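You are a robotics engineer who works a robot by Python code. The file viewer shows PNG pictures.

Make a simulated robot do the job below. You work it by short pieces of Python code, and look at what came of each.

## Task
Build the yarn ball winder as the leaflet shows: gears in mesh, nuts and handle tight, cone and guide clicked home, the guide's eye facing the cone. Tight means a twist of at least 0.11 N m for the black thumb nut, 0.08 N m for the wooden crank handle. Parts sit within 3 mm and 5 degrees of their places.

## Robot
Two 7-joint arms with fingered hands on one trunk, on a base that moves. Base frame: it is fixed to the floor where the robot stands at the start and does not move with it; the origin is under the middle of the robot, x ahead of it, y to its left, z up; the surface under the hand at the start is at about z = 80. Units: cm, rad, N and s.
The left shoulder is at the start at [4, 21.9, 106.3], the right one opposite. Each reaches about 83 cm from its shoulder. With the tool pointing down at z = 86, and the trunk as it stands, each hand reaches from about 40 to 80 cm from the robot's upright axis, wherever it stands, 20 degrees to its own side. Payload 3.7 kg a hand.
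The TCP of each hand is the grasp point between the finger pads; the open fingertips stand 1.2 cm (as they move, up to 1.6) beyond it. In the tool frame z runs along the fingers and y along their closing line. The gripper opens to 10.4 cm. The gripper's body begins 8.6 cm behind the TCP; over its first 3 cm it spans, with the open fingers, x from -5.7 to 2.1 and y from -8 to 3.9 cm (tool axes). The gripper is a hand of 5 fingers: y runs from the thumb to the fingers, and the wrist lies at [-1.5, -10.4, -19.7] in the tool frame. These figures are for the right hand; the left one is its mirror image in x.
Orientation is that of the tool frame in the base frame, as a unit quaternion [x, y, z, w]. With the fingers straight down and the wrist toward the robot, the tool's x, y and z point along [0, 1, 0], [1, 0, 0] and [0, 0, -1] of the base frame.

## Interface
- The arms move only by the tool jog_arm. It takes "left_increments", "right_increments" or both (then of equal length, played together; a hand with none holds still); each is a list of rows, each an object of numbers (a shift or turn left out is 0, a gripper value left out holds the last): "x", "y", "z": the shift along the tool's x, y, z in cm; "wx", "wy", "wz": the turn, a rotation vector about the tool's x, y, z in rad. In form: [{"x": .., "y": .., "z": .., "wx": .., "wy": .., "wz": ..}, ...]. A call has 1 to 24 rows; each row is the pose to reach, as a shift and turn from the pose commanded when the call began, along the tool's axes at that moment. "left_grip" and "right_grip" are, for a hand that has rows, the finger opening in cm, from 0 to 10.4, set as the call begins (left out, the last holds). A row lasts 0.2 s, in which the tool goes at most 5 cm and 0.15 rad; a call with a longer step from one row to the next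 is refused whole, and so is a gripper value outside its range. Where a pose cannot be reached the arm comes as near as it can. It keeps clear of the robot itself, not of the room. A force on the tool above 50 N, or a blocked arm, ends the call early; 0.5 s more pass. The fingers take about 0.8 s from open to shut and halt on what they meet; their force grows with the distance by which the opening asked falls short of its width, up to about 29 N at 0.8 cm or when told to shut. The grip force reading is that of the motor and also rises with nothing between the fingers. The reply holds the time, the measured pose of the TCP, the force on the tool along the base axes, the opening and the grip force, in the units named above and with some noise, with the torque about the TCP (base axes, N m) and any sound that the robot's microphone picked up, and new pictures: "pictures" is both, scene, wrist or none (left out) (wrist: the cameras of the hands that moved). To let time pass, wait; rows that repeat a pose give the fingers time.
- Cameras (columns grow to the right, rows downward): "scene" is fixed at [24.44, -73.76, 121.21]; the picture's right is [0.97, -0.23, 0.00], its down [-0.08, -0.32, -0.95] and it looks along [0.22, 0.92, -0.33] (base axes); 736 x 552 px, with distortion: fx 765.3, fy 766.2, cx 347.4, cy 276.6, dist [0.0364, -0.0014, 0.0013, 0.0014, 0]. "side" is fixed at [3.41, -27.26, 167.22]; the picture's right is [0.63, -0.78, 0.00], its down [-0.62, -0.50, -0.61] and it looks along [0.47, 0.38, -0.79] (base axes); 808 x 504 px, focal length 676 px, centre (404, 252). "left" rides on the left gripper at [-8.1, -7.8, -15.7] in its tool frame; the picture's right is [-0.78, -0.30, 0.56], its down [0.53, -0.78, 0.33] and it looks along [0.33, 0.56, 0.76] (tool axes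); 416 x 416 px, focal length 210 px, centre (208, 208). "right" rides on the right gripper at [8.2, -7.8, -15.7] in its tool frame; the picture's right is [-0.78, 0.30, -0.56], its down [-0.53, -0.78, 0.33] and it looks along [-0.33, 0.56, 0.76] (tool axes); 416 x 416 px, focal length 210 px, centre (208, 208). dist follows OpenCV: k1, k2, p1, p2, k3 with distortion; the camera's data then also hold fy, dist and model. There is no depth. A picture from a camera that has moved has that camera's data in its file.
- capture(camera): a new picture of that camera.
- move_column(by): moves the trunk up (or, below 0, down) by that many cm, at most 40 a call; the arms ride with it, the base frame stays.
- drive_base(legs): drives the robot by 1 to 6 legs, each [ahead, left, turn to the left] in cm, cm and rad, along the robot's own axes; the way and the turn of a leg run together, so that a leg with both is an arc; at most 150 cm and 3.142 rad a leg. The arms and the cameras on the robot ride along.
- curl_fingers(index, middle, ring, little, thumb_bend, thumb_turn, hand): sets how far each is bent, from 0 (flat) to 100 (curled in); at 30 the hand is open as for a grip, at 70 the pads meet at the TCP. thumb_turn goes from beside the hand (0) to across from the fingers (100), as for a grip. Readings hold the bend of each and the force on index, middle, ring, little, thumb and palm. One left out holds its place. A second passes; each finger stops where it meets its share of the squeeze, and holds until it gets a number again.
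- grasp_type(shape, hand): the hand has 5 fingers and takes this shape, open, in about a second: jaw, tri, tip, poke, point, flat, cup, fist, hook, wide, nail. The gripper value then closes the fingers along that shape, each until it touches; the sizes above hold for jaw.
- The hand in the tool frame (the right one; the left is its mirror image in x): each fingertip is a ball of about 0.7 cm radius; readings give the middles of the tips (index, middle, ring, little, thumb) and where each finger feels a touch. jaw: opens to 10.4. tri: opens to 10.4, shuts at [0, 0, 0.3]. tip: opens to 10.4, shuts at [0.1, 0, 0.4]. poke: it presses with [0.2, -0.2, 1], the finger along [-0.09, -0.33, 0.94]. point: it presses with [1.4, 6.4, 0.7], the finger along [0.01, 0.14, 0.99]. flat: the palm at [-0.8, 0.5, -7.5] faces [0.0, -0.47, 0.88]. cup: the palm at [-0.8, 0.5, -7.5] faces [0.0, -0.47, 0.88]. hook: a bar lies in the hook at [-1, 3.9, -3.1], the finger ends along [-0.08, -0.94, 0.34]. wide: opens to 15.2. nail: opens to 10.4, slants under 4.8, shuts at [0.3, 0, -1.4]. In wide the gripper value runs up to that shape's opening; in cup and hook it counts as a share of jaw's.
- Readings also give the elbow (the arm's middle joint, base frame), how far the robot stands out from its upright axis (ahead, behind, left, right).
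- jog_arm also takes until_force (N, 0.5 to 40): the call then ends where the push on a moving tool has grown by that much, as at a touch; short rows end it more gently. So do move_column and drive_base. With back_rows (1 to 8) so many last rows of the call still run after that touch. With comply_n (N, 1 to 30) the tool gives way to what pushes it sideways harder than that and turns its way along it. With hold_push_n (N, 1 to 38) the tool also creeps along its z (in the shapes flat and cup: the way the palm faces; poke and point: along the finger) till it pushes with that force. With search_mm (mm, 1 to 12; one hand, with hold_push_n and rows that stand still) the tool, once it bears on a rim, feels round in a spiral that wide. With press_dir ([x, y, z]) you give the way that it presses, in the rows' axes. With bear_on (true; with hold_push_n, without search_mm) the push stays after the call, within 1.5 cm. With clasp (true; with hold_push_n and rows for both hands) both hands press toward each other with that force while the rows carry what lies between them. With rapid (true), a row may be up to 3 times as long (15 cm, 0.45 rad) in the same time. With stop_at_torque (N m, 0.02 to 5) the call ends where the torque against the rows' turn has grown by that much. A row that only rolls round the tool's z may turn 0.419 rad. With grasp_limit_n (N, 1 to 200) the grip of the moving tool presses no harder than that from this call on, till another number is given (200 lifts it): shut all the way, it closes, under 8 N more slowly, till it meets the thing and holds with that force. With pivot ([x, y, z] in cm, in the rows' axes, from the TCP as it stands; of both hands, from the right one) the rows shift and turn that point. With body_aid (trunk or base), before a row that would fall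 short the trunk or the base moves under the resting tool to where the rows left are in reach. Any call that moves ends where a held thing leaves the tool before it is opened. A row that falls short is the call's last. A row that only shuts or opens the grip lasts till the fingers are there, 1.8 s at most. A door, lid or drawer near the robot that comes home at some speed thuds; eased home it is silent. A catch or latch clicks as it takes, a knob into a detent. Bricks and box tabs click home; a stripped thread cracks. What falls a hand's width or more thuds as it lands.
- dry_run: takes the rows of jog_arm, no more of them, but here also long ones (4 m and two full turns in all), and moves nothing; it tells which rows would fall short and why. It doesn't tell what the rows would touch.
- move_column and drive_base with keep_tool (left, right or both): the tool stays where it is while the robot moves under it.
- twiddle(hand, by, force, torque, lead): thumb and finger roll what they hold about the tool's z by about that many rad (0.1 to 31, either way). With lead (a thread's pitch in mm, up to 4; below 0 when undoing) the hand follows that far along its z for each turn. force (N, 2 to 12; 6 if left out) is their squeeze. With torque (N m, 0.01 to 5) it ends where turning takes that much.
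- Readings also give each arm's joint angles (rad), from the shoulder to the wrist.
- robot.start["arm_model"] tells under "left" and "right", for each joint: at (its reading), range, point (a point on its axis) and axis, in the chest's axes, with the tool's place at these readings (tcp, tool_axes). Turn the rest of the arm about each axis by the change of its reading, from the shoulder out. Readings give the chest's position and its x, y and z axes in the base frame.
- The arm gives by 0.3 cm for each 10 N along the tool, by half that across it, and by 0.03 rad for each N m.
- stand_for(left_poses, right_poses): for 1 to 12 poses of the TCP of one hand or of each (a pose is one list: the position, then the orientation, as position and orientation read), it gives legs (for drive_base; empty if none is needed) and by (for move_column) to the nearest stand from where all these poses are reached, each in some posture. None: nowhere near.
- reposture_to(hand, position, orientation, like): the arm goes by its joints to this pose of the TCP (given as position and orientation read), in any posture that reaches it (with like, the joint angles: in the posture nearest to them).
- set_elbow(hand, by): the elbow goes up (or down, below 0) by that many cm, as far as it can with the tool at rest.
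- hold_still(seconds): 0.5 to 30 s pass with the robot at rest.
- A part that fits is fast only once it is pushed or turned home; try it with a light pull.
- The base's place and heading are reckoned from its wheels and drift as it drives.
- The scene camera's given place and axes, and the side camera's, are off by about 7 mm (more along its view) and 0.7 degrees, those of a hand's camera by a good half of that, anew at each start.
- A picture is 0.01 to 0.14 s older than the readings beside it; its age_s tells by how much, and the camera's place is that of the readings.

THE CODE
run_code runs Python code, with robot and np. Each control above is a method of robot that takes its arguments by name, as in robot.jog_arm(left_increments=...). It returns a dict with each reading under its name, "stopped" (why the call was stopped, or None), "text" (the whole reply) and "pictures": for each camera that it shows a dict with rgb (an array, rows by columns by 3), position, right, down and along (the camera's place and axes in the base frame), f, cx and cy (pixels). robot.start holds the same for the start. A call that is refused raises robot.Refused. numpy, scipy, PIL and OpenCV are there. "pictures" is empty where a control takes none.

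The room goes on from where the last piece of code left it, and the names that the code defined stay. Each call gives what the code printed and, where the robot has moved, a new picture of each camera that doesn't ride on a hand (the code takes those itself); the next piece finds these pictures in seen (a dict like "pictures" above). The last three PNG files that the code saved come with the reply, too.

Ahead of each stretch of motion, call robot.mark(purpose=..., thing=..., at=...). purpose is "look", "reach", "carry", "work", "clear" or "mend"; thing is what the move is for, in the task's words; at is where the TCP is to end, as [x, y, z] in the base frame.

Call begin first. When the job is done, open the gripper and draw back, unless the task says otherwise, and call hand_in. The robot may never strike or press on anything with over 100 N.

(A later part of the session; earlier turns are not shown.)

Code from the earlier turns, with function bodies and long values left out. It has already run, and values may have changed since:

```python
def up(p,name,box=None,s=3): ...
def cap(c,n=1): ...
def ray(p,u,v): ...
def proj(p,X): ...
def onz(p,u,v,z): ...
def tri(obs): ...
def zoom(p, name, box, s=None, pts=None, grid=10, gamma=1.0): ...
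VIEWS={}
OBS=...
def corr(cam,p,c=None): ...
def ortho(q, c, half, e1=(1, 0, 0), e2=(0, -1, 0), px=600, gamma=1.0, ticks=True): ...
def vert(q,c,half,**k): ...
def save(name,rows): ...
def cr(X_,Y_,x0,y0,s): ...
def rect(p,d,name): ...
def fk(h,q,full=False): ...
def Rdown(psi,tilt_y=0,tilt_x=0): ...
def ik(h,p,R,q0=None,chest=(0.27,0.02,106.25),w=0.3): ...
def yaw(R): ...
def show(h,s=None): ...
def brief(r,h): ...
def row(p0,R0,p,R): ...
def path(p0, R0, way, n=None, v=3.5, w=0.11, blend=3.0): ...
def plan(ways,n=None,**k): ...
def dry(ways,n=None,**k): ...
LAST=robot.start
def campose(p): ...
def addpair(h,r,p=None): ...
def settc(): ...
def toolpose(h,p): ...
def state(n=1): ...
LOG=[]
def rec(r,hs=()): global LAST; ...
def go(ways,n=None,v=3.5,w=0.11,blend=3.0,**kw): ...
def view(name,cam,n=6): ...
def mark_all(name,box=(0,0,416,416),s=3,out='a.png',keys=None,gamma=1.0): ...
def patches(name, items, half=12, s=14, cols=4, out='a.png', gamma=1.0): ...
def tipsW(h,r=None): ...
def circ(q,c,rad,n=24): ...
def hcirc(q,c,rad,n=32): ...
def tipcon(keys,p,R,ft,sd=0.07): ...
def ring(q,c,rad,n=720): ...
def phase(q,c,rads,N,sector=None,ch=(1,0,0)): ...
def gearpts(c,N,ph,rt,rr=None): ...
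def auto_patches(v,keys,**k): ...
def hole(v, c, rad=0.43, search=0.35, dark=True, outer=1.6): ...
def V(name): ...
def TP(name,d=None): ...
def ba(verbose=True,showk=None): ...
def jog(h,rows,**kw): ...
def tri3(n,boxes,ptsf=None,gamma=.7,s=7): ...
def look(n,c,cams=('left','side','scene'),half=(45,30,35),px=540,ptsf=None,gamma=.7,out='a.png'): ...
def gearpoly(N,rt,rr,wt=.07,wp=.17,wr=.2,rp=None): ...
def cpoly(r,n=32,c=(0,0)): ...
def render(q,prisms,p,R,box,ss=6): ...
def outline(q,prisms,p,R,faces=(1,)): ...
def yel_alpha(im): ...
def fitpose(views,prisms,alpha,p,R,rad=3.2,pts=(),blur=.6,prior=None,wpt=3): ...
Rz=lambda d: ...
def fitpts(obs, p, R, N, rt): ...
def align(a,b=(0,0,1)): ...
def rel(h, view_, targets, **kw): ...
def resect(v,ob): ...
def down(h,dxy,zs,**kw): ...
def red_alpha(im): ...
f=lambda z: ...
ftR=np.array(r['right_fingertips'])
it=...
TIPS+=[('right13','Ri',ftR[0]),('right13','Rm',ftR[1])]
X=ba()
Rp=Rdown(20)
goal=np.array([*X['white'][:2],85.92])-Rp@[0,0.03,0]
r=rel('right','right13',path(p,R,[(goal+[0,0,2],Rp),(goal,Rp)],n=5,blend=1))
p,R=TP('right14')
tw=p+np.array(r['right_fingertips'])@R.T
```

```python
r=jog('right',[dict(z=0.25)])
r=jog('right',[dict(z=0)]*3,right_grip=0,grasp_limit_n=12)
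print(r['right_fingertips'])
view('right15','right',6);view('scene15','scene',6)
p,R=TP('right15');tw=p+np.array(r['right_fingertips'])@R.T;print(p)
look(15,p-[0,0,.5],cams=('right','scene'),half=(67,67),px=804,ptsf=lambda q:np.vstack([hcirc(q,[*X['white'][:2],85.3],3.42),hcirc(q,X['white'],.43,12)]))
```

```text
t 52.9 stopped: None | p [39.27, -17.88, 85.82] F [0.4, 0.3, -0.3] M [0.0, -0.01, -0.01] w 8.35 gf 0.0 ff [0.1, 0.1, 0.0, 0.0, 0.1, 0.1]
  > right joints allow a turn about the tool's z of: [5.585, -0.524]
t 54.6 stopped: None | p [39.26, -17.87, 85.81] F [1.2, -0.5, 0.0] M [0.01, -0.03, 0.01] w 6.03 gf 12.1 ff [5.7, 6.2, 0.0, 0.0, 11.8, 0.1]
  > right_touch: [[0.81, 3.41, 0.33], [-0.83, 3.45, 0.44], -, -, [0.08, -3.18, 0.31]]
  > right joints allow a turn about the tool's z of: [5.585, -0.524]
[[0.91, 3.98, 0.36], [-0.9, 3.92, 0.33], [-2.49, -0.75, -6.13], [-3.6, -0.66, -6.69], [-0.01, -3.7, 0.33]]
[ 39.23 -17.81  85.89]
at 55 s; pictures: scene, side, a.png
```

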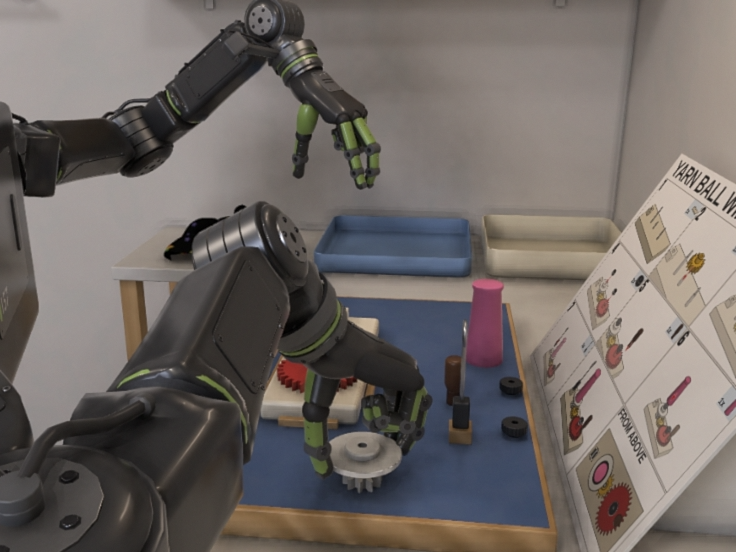

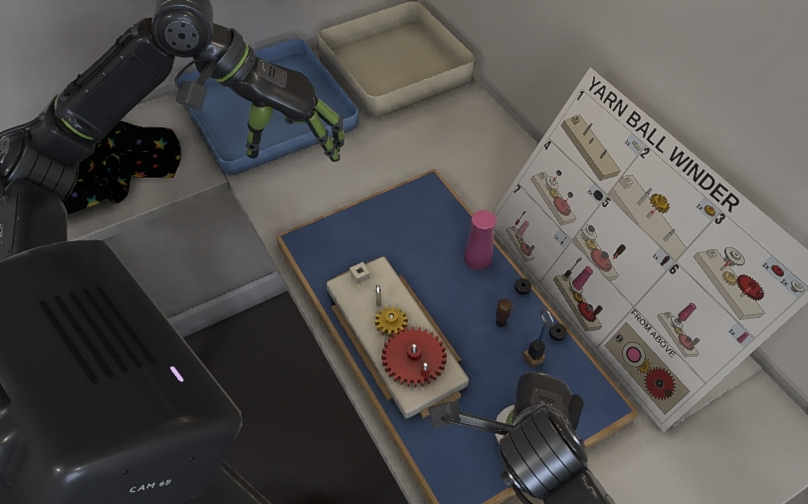

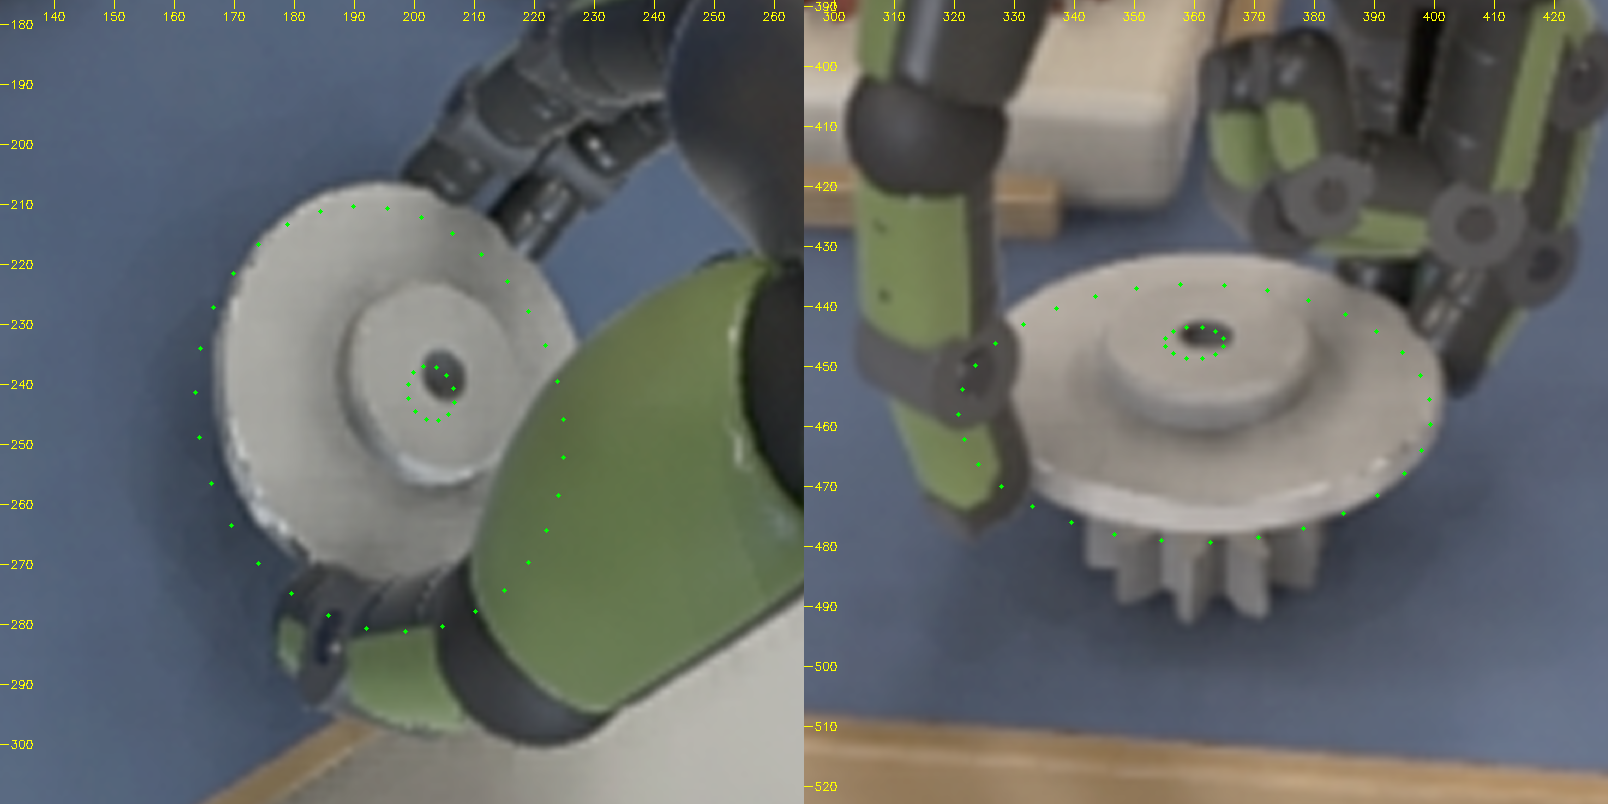

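```python
h15=hole('right15',X['white']+[.2,.1,0],.43);gW=R.T@(onz(V('right15'),*h15,p[2]+0.52)-p);print(h15,gW)
Rq=Rdown(20.5);tgt=np.array([*X['pin1t'][:2],90.25+3.63])-Rq@gW
robot.mark(purpose='carry',thing='white gear',at=(tgt-[0,0,5.2]).round(1).tolist())
p0=state()['right'][0]
ways={'right':[(p0+[0,0.5,8.5],Rdown(20)),(np.array([tgt[0]-.1,tgt[1]-1,94.9]),Rq),(tgt,Rq)]}
r=go(ways,v=3.0,blend=4)
print(tgt,state()['right'][0],r['right_fingertips'])
for c in('left','right','side','scene'):view(c+'16',c,8)
look(16,X['pin1t']+[0,0,1.5],cams=('right','side','scene'),half=(67,54,54),ptsf=lambda q:proj(q,[[*X['pin1t'][:2],z] for z in(85.05,89.69,93.88)]))
mark_all('right16',keys=['pin1t','pin2t','pin3t','sock','nut1','nut2','cone','mNR','mNL','mFR','mFL'],out='b.png')
look(16,X['pin1t']+[0,0,1.5],cams=('left',),half=(67,),px=938,out='c.png',ptsf=lambda q:proj(q,[[*X['pin1t'][:2],z] for z in(85.05,89.69,93.88)]))
```

```text
(204.91, 238.56) [-0.01  0.23 -0.52]
t 58.8 stopped: None | p [42.54, 8.83, 92.91] F [-1.1, -0.5, 0.0] M [0.0, -0.01, 0.03] w 6.13 gf 12.4 ff [5.8, 5.9, 0.0, 0.0, 11.4, 0.1]
  > right_touch: [[0.75, 3.39, 0.47], [-0.92, 3.41, 0.34], -, -, [0.11, -3.16, 0.3]]
  > right joints allow a turn about the tool's z of: [1.745, -0.873]
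[42.54  8.73 93.36] [42.66  8.6  92.93] [[0.91, 3.98, 0.36], [-0.9, 3.92, 0.33], [-2.52, -0.39, -6.52], [-3.71, -0.56, -7.08], [-0.01, -3.7, 0.33]]
{'pin1t': (184.3, 245.9), 'pin2t': (184.4, 280.2), 'pin3t': (212.6, 337.1), 'sock': (154.2, 206.9), 'nut1': (274.4, 250.3), 'nut2': (294.0, 297.8), 'cone': (286.2, 196.8), 'mNR': (325.7, 369.6), 'mFR': (218.3, 125.4), 'mFL': (52.2, 120.1)}
at 59 s; pictures: scene, side, a.png, b.png, c.png
```

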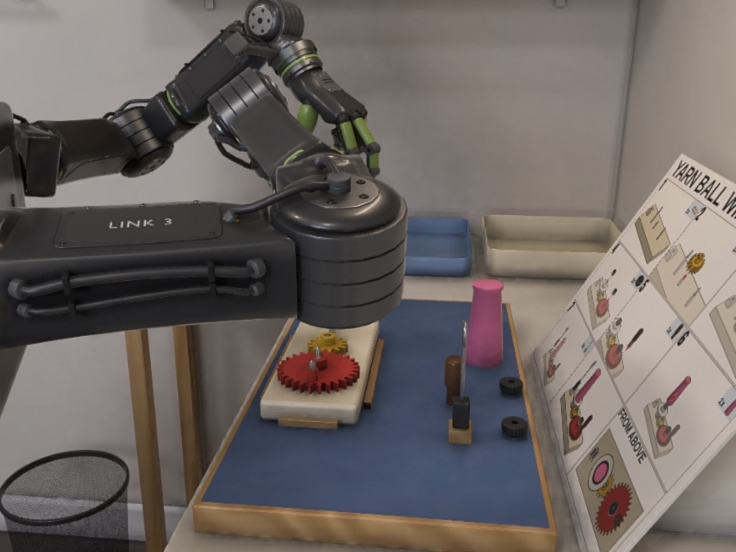

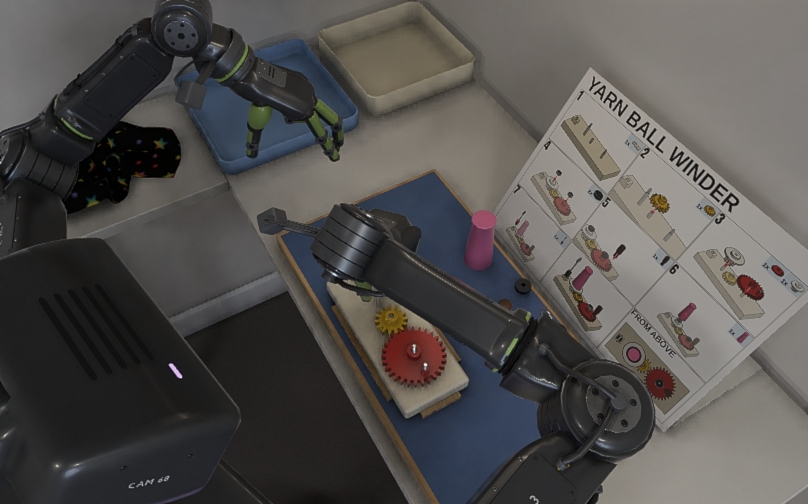

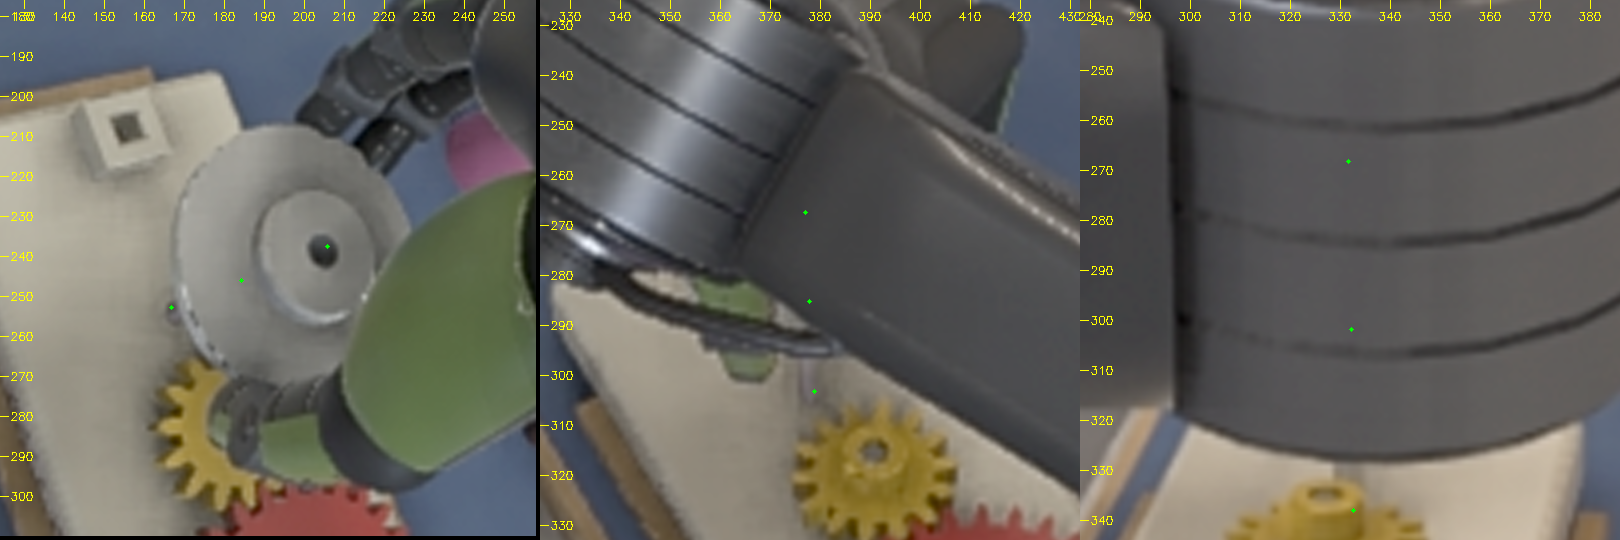

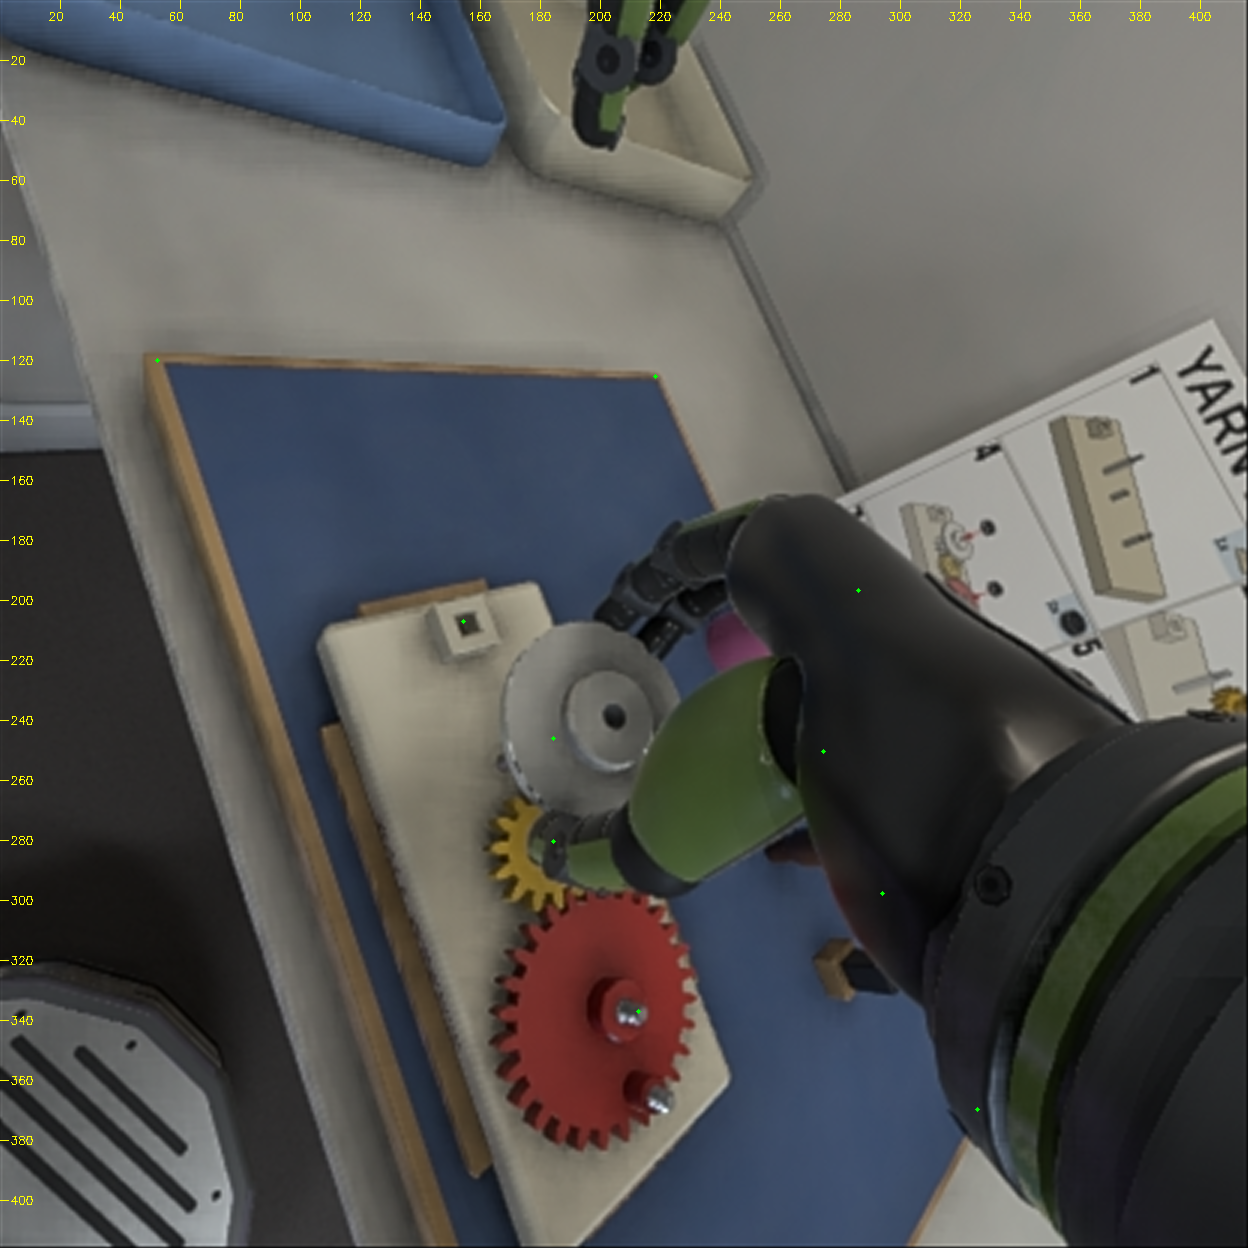

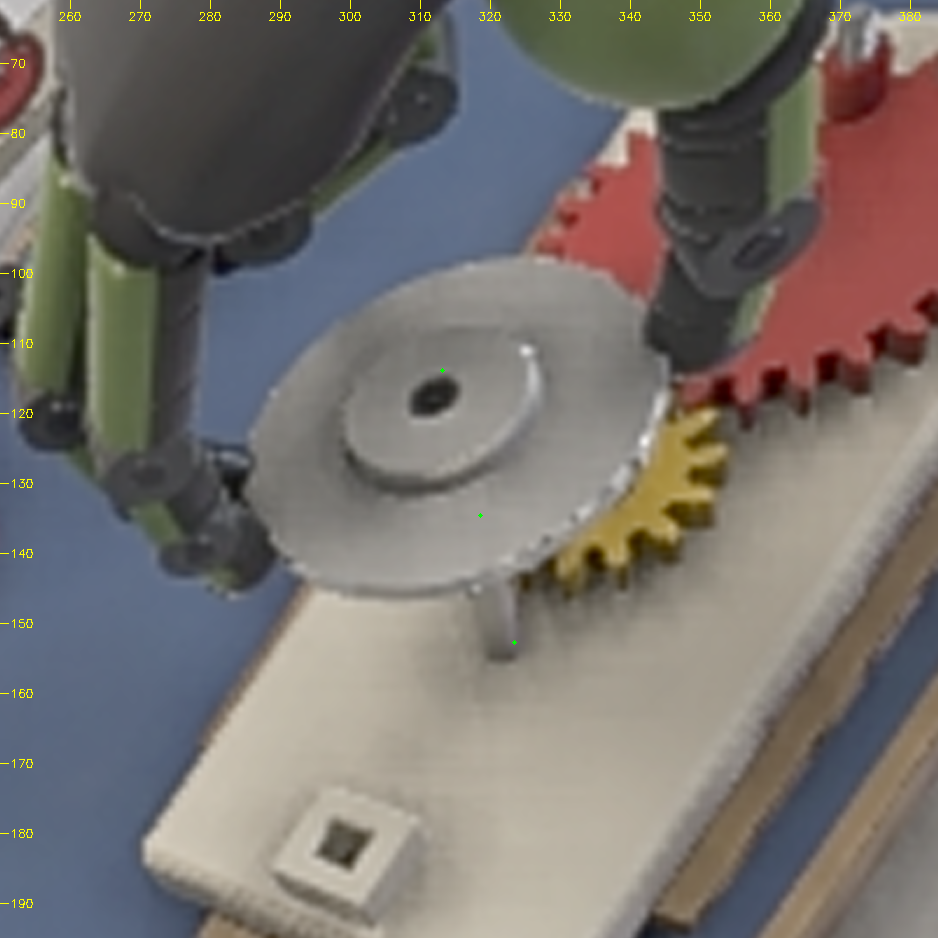

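```python
patches('a',auto_patches('right16',['pin3t','sock','mFR','mFL'])+auto_patches('left16',['pin1b','sock','mFL','mFR']),half=14,s=12,gamma=.8)
print({k:hole('left16',X[k],r_,search=.5) for k,r_ in(('nut1',.3),('nut2',.3),('sock',.5))},hole('right16',X['sock'],.5))
c=np.array([*X['pin1t'][:2],93.45]);hl=hole('left16',c,.43,search=.5);hr=hole('right16',c,.43);print(hl,hr)
print(LAST['chest position'],LOG[-6]['chest position'],toolpose(*VIEWS['left16'])[0],TP('left13')[0])
```

```text
{'nut1': (252.43, 101.08), 'nut2': (272.05, 67.11), 'sock': (298.97, 181.6)} (155.8, 207.93)
(312.0, 117.6) (204.71, 238.76)
[0.14, 0.2, 105.85] [0.16, -0.15, 105.99] [ 47.14  27.31 101.  ] [ 47.03  27.13 100.94]
at 59 s; pictures: a.png
```

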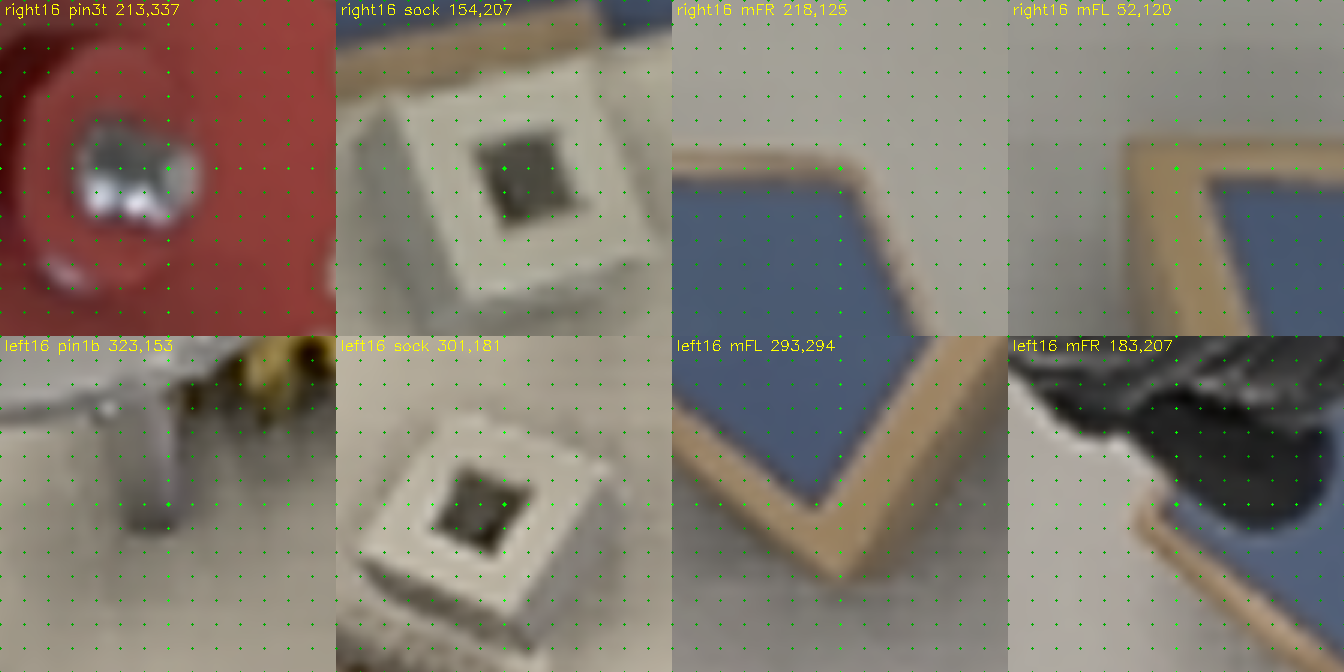

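```python
OBS['left16']=dict(sock=(299.15,181.65),mFL=(290.8,295.0),pin1b=(321.5,153.2),mFR=(181.5,207.8),Wh=hl)
OBS['right16']=dict(pin3t=(213.5,337.7),sock=(155.8,207.9),mFR=(218.6,126),mFL=(54.4,120.8),Wh=hr)
X=ba(showk=['Wh','pin1t','pin1b','sock','pin3t','nut1','nut2','cone'])
p16,R16=TP('right16');print(p16,R16.T@(X['Wh']-p16),R16[:,2])
f=lambda q:np.vstack([hcirc(q,X['Wh'],1.5,36),hcirc(q,X['Wh']-[0,0,.6],3.42,60),hcirc(q,X['Wh']-[0,0,1.08],3.42,60)])
look(16,X['Wh']-[0,0,.5],cams=('right','left'),half=(40,40),px=800,ptsf=f)
```

```text
scene [-0.1  -0.13 -0.51] [0.43 0.31 0.6 ]
side [-0.19 -0.09  0.01] [-0.25  0.27  0.1 ]
left [-0.02  0.23  0.14] [-0.06  0.01 -0.14]
right [ 0.58  0.26 -0.89] [-0.09 -0.24  0.1 ]
left13 true-read [ 0.05 -0.03 -0.02] [ 0.07  0.03 -0.02]
left10 true-read [ 0.08  0.05 -0.01] [ 0.02 -0.08 -0.01]
left16 true-read [-0.1  -0.11 -0.05] [ 0.06  0.17 -0.06]
right16 true-read [-0.03  0.13  0.  ] [ 0.07 -0.06 -0.04]
Wh [42.8   8.84 93.46] [0.1  0.09 0.14]
cone [59.93  3.09 92.23] [0.07 0.06 0.07]
nut1 [59.35 -5.4  84.03] [0.07 0.07 0.07]
nut2 [ 55.79 -13.56  84.03] [0.07 0.08 0.07]
pin1b [42.8   8.79 85.08] [0.07 0.06 0.08]
pin1t [42.79  8.8  89.69] [0.06 0.06 0.08]
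pin3t [39.11 -0.51 88.34] [0.07 0.06 0.08]
sock [44.85 14.14 86.34] [0.07 0.06 0.08]
res ('left0', 'pin1b') [-0.54  0.66]
[42.63  8.73 92.94] [ 0.04  0.19 -0.53] [-0.01 -0.   -1.  ]
at 59 s; pictures: a.png
```

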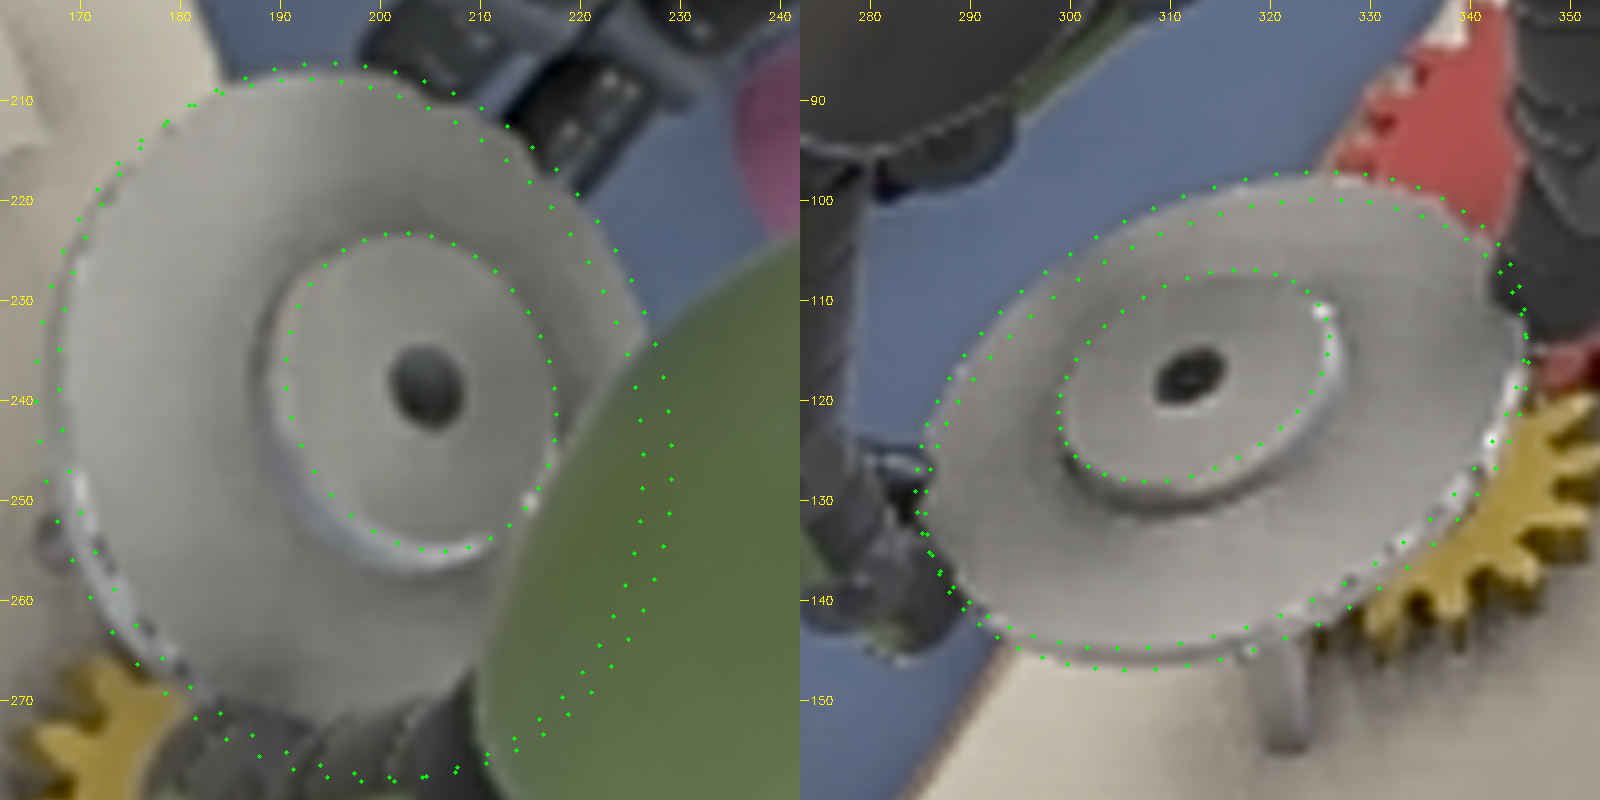

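```python
zs=[.15,.35,.6,.85,1.05,1.25,1.5,1.9,2.4,2.9,3.3,3.55,3.75,3.95,4.2,4.45,4.62,4.76,4.88]
r=down('right',(0,-.03),zs,until_force=6)
print(state()['right'][0],r['right_fingertips'])
for c in('left','right','side','scene'):view(c+'17',c,6)
look(17,X['pin1t']-[0,0,2],cams=('right','left','scene'),half=(67,45,45),ptsf=lambda q:proj(q,[[*X['pin1t'][:2],z] for z in(85.05,88.7,89.69)]))
```

```text
t 62.9 stopped: None | p [42.69, 8.67, 88.16] F [-0.5, -0.6, -0.6] M [0.02, -0.02, -0.01] w 5.95 gf 11.6 ff [6.0, 6.0, 0.0, 0.0, 12.1, 0.0]
  > right_touch: [[0.77, 3.42, 0.41], [-0.77, 3.39, 0.34], -, -, [0.15, -3.18, 0.3]]
  > right joints allow a turn about the tool's z of: [2.094, -0.873]
[42.54  8.63 88.16] [[0.9, 3.7, 0.35], [-0.91, 3.82, 0.46], [-2.52, -0.39, -6.52], [-3.71, -0.56, -7.08], [0.11, -3.83, 0.21]]
at 63 s; pictures: scene, side, a.png
```

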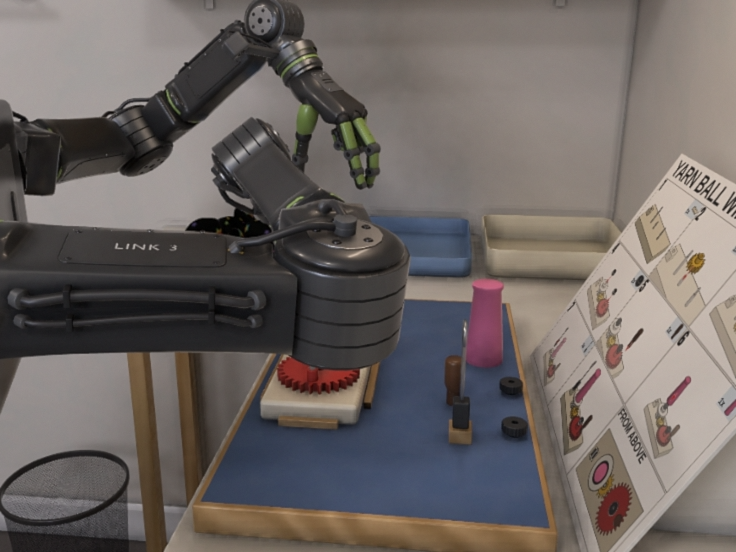

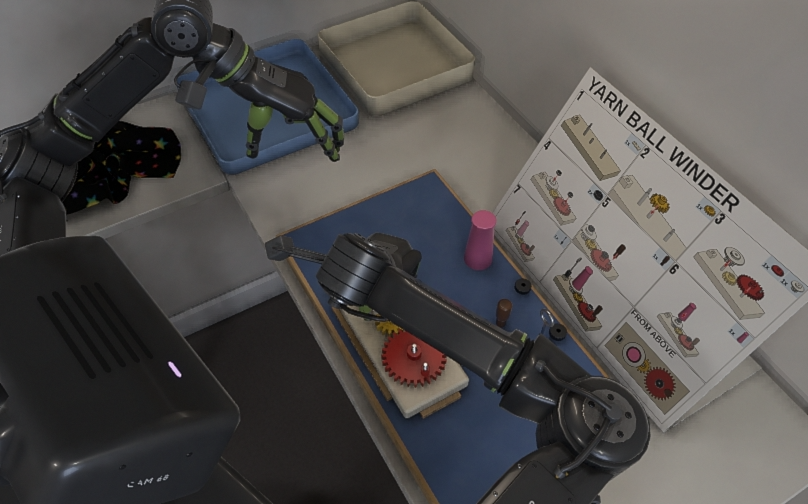

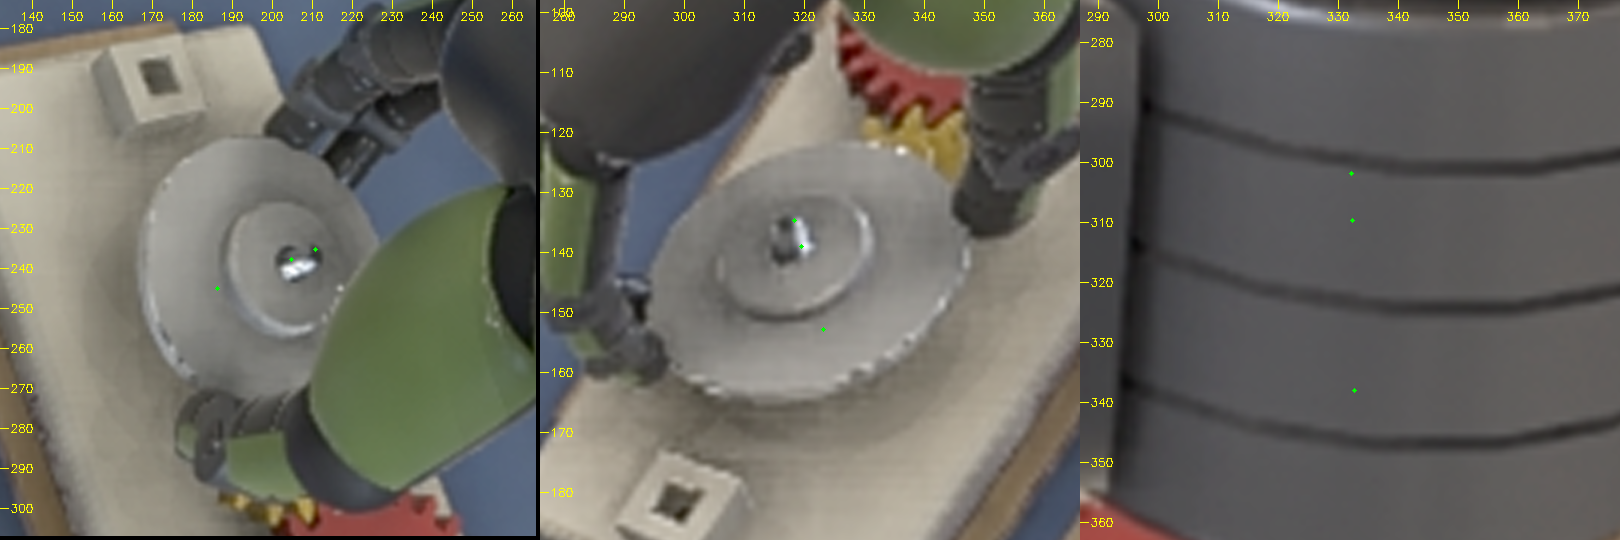

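```python
p0,R0=state()['right']
robot.mark(purpose='clear',thing='white gear',at=(p0+[0,0,5]).round(1).tolist())
r=go({'right':[(p0+[0,0,5.5],R0)]},n=4,right_grip=8.2)
robot.mark(purpose='reach',thing='black thumb nut',at=[59.35,-5.4,84.0])
r=rec(robot.grasp_type(shape='tip',hand='right'));print(r['right_fingertips'])
p0,R0=state()['right']
Rn=Rdown(-15);pn=np.array([*X['nut1'][:2],87.5])
ways={'right':[([50,1,97],Rdown(5)),([58.5,-5.2,95.5],Rdown(-13)),(pn,Rn)]}
dry(ways)
for c in('left','right'):view(c+'18',c,4)
look(18,X['pin1t']+[0,0,3],cams=('right','left'),half=(100,80),px=800)
```

```text
t 64.2 stopped: None | p [42.56, 8.77, 93.72] F [0.2, -0.3, -0.1] M [0.0, -0.01, 0.02] w 8.29 gf 0.1 ff [0.0, 0.1, 0.1, 0.0, 0.1, 0.1]
  > right joints allow a turn about the tool's z of: [1.745, -0.873]
[[0.12, 5.83, 0.33], [-1.05, -0.39, -4.36], [-2.47, -0.74, -5.53], [-3.75, -0.74, -6.21], [0.0, -5.97, 0.25]]
12 rows: every row is in reach
right fingertips at the last pose, as now bent (base frame): [[65.1, -6.8, 87.4], [58.8, -6.1, 92.0], [58.1, -7.5, 93.1], [57.6, -8.7, 93.8], [53.7, -3.8, 87.4]]
at 65 s; pictures: scene, side, a.png
```

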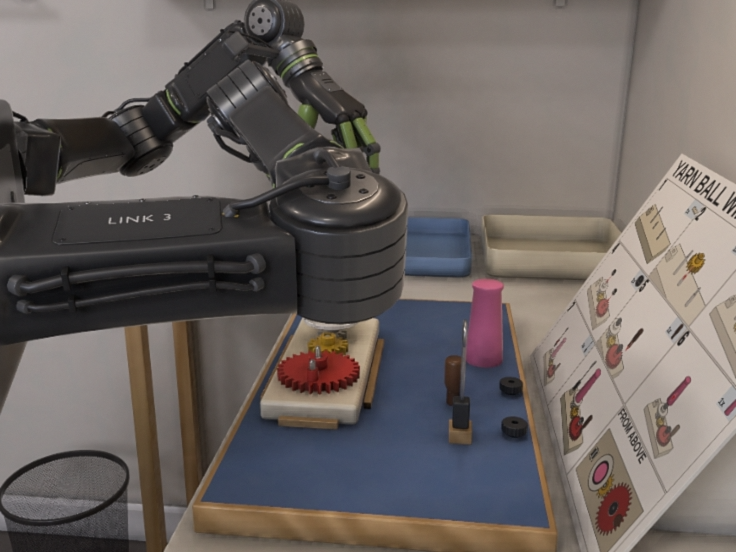

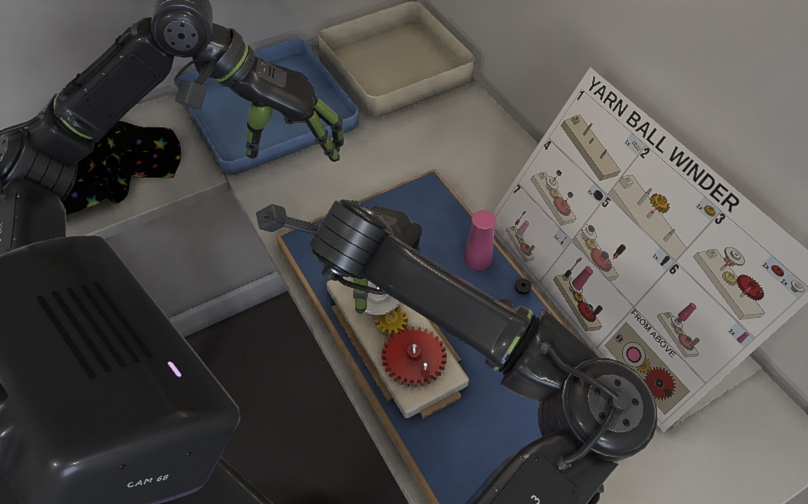

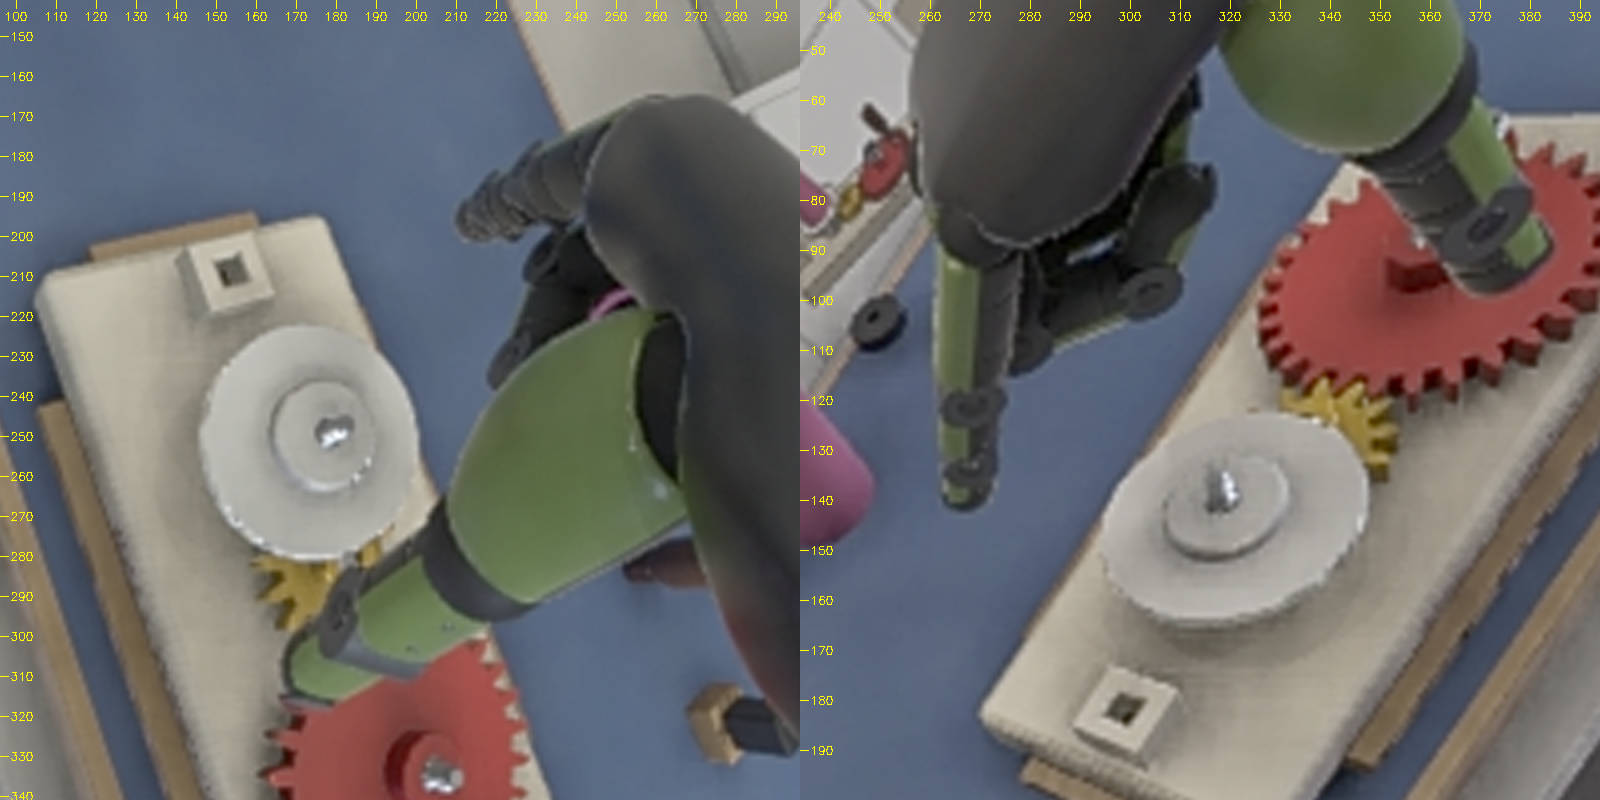

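```python
print(tri([(V('left13'),209.3,159.3),(V('scene0'),531,355),(V('side0'),493.5,216)]))
r=go(ways,right_grip=3.8)
print(r['right_fingertips'],state()['right'][0])
for c in('left','right','side','scene'):view(c+'19',c,6)
h=hole('right19',X['nut1'],.3,search=.5);resect('right19',dict(nut1=h));p,R=TP('right19');print(h,R.T@(X['nut1']-p))
tw=p+np.array(r['right_fingertips'])@R.T
look(19,p-[0,0,1],cams=('right','side','scene'),half=(90,67,90),ptsf=lambda q:np.vstack([circ(q,tw[i],.7) for i in(0,4)]))
mark_all('right19',keys=['nut1','nut2','cone','mNR'],out='b.png')
```

```text
(array([68.47,  6.37, 81.36]), [0.29, 0.74, 1.01])
t 68.0 stopped: None | p [59.58, -5.4, 87.67] F [0.9, 0.1, 0.0] M [-0.01, -0.02, 0.02] w 3.68 gf 0.1 ff [0.0, 0.0, 0.0, 0.0, 0.1, 0.0]
  > right joints allow a turn about the tool's z of: [1.396, -0.873]
[[-0.01, 2.51, 0.36], [-0.88, -0.35, -4.7], [-2.47, -0.74, -5.53], [-3.54, -0.82, -6.16], [-0.02, -2.73, 0.26]] [59.4  -5.45 87.8 ]
right19 true-read [-0.04  0.04 -0.03] res [-0.1  0. ] tool [59.37 -5.41 87.77]
(182.79, 249.31) [ 0.01 -0.04  3.74]
{'nut1': (182.7, 249.3), 'nut2': (239.4, 293.7), 'cone': (123.9, 184.8), 'mNR': (304.8, 332.0)}
at 68 s; pictures: scene, side, a.png, b.png
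```

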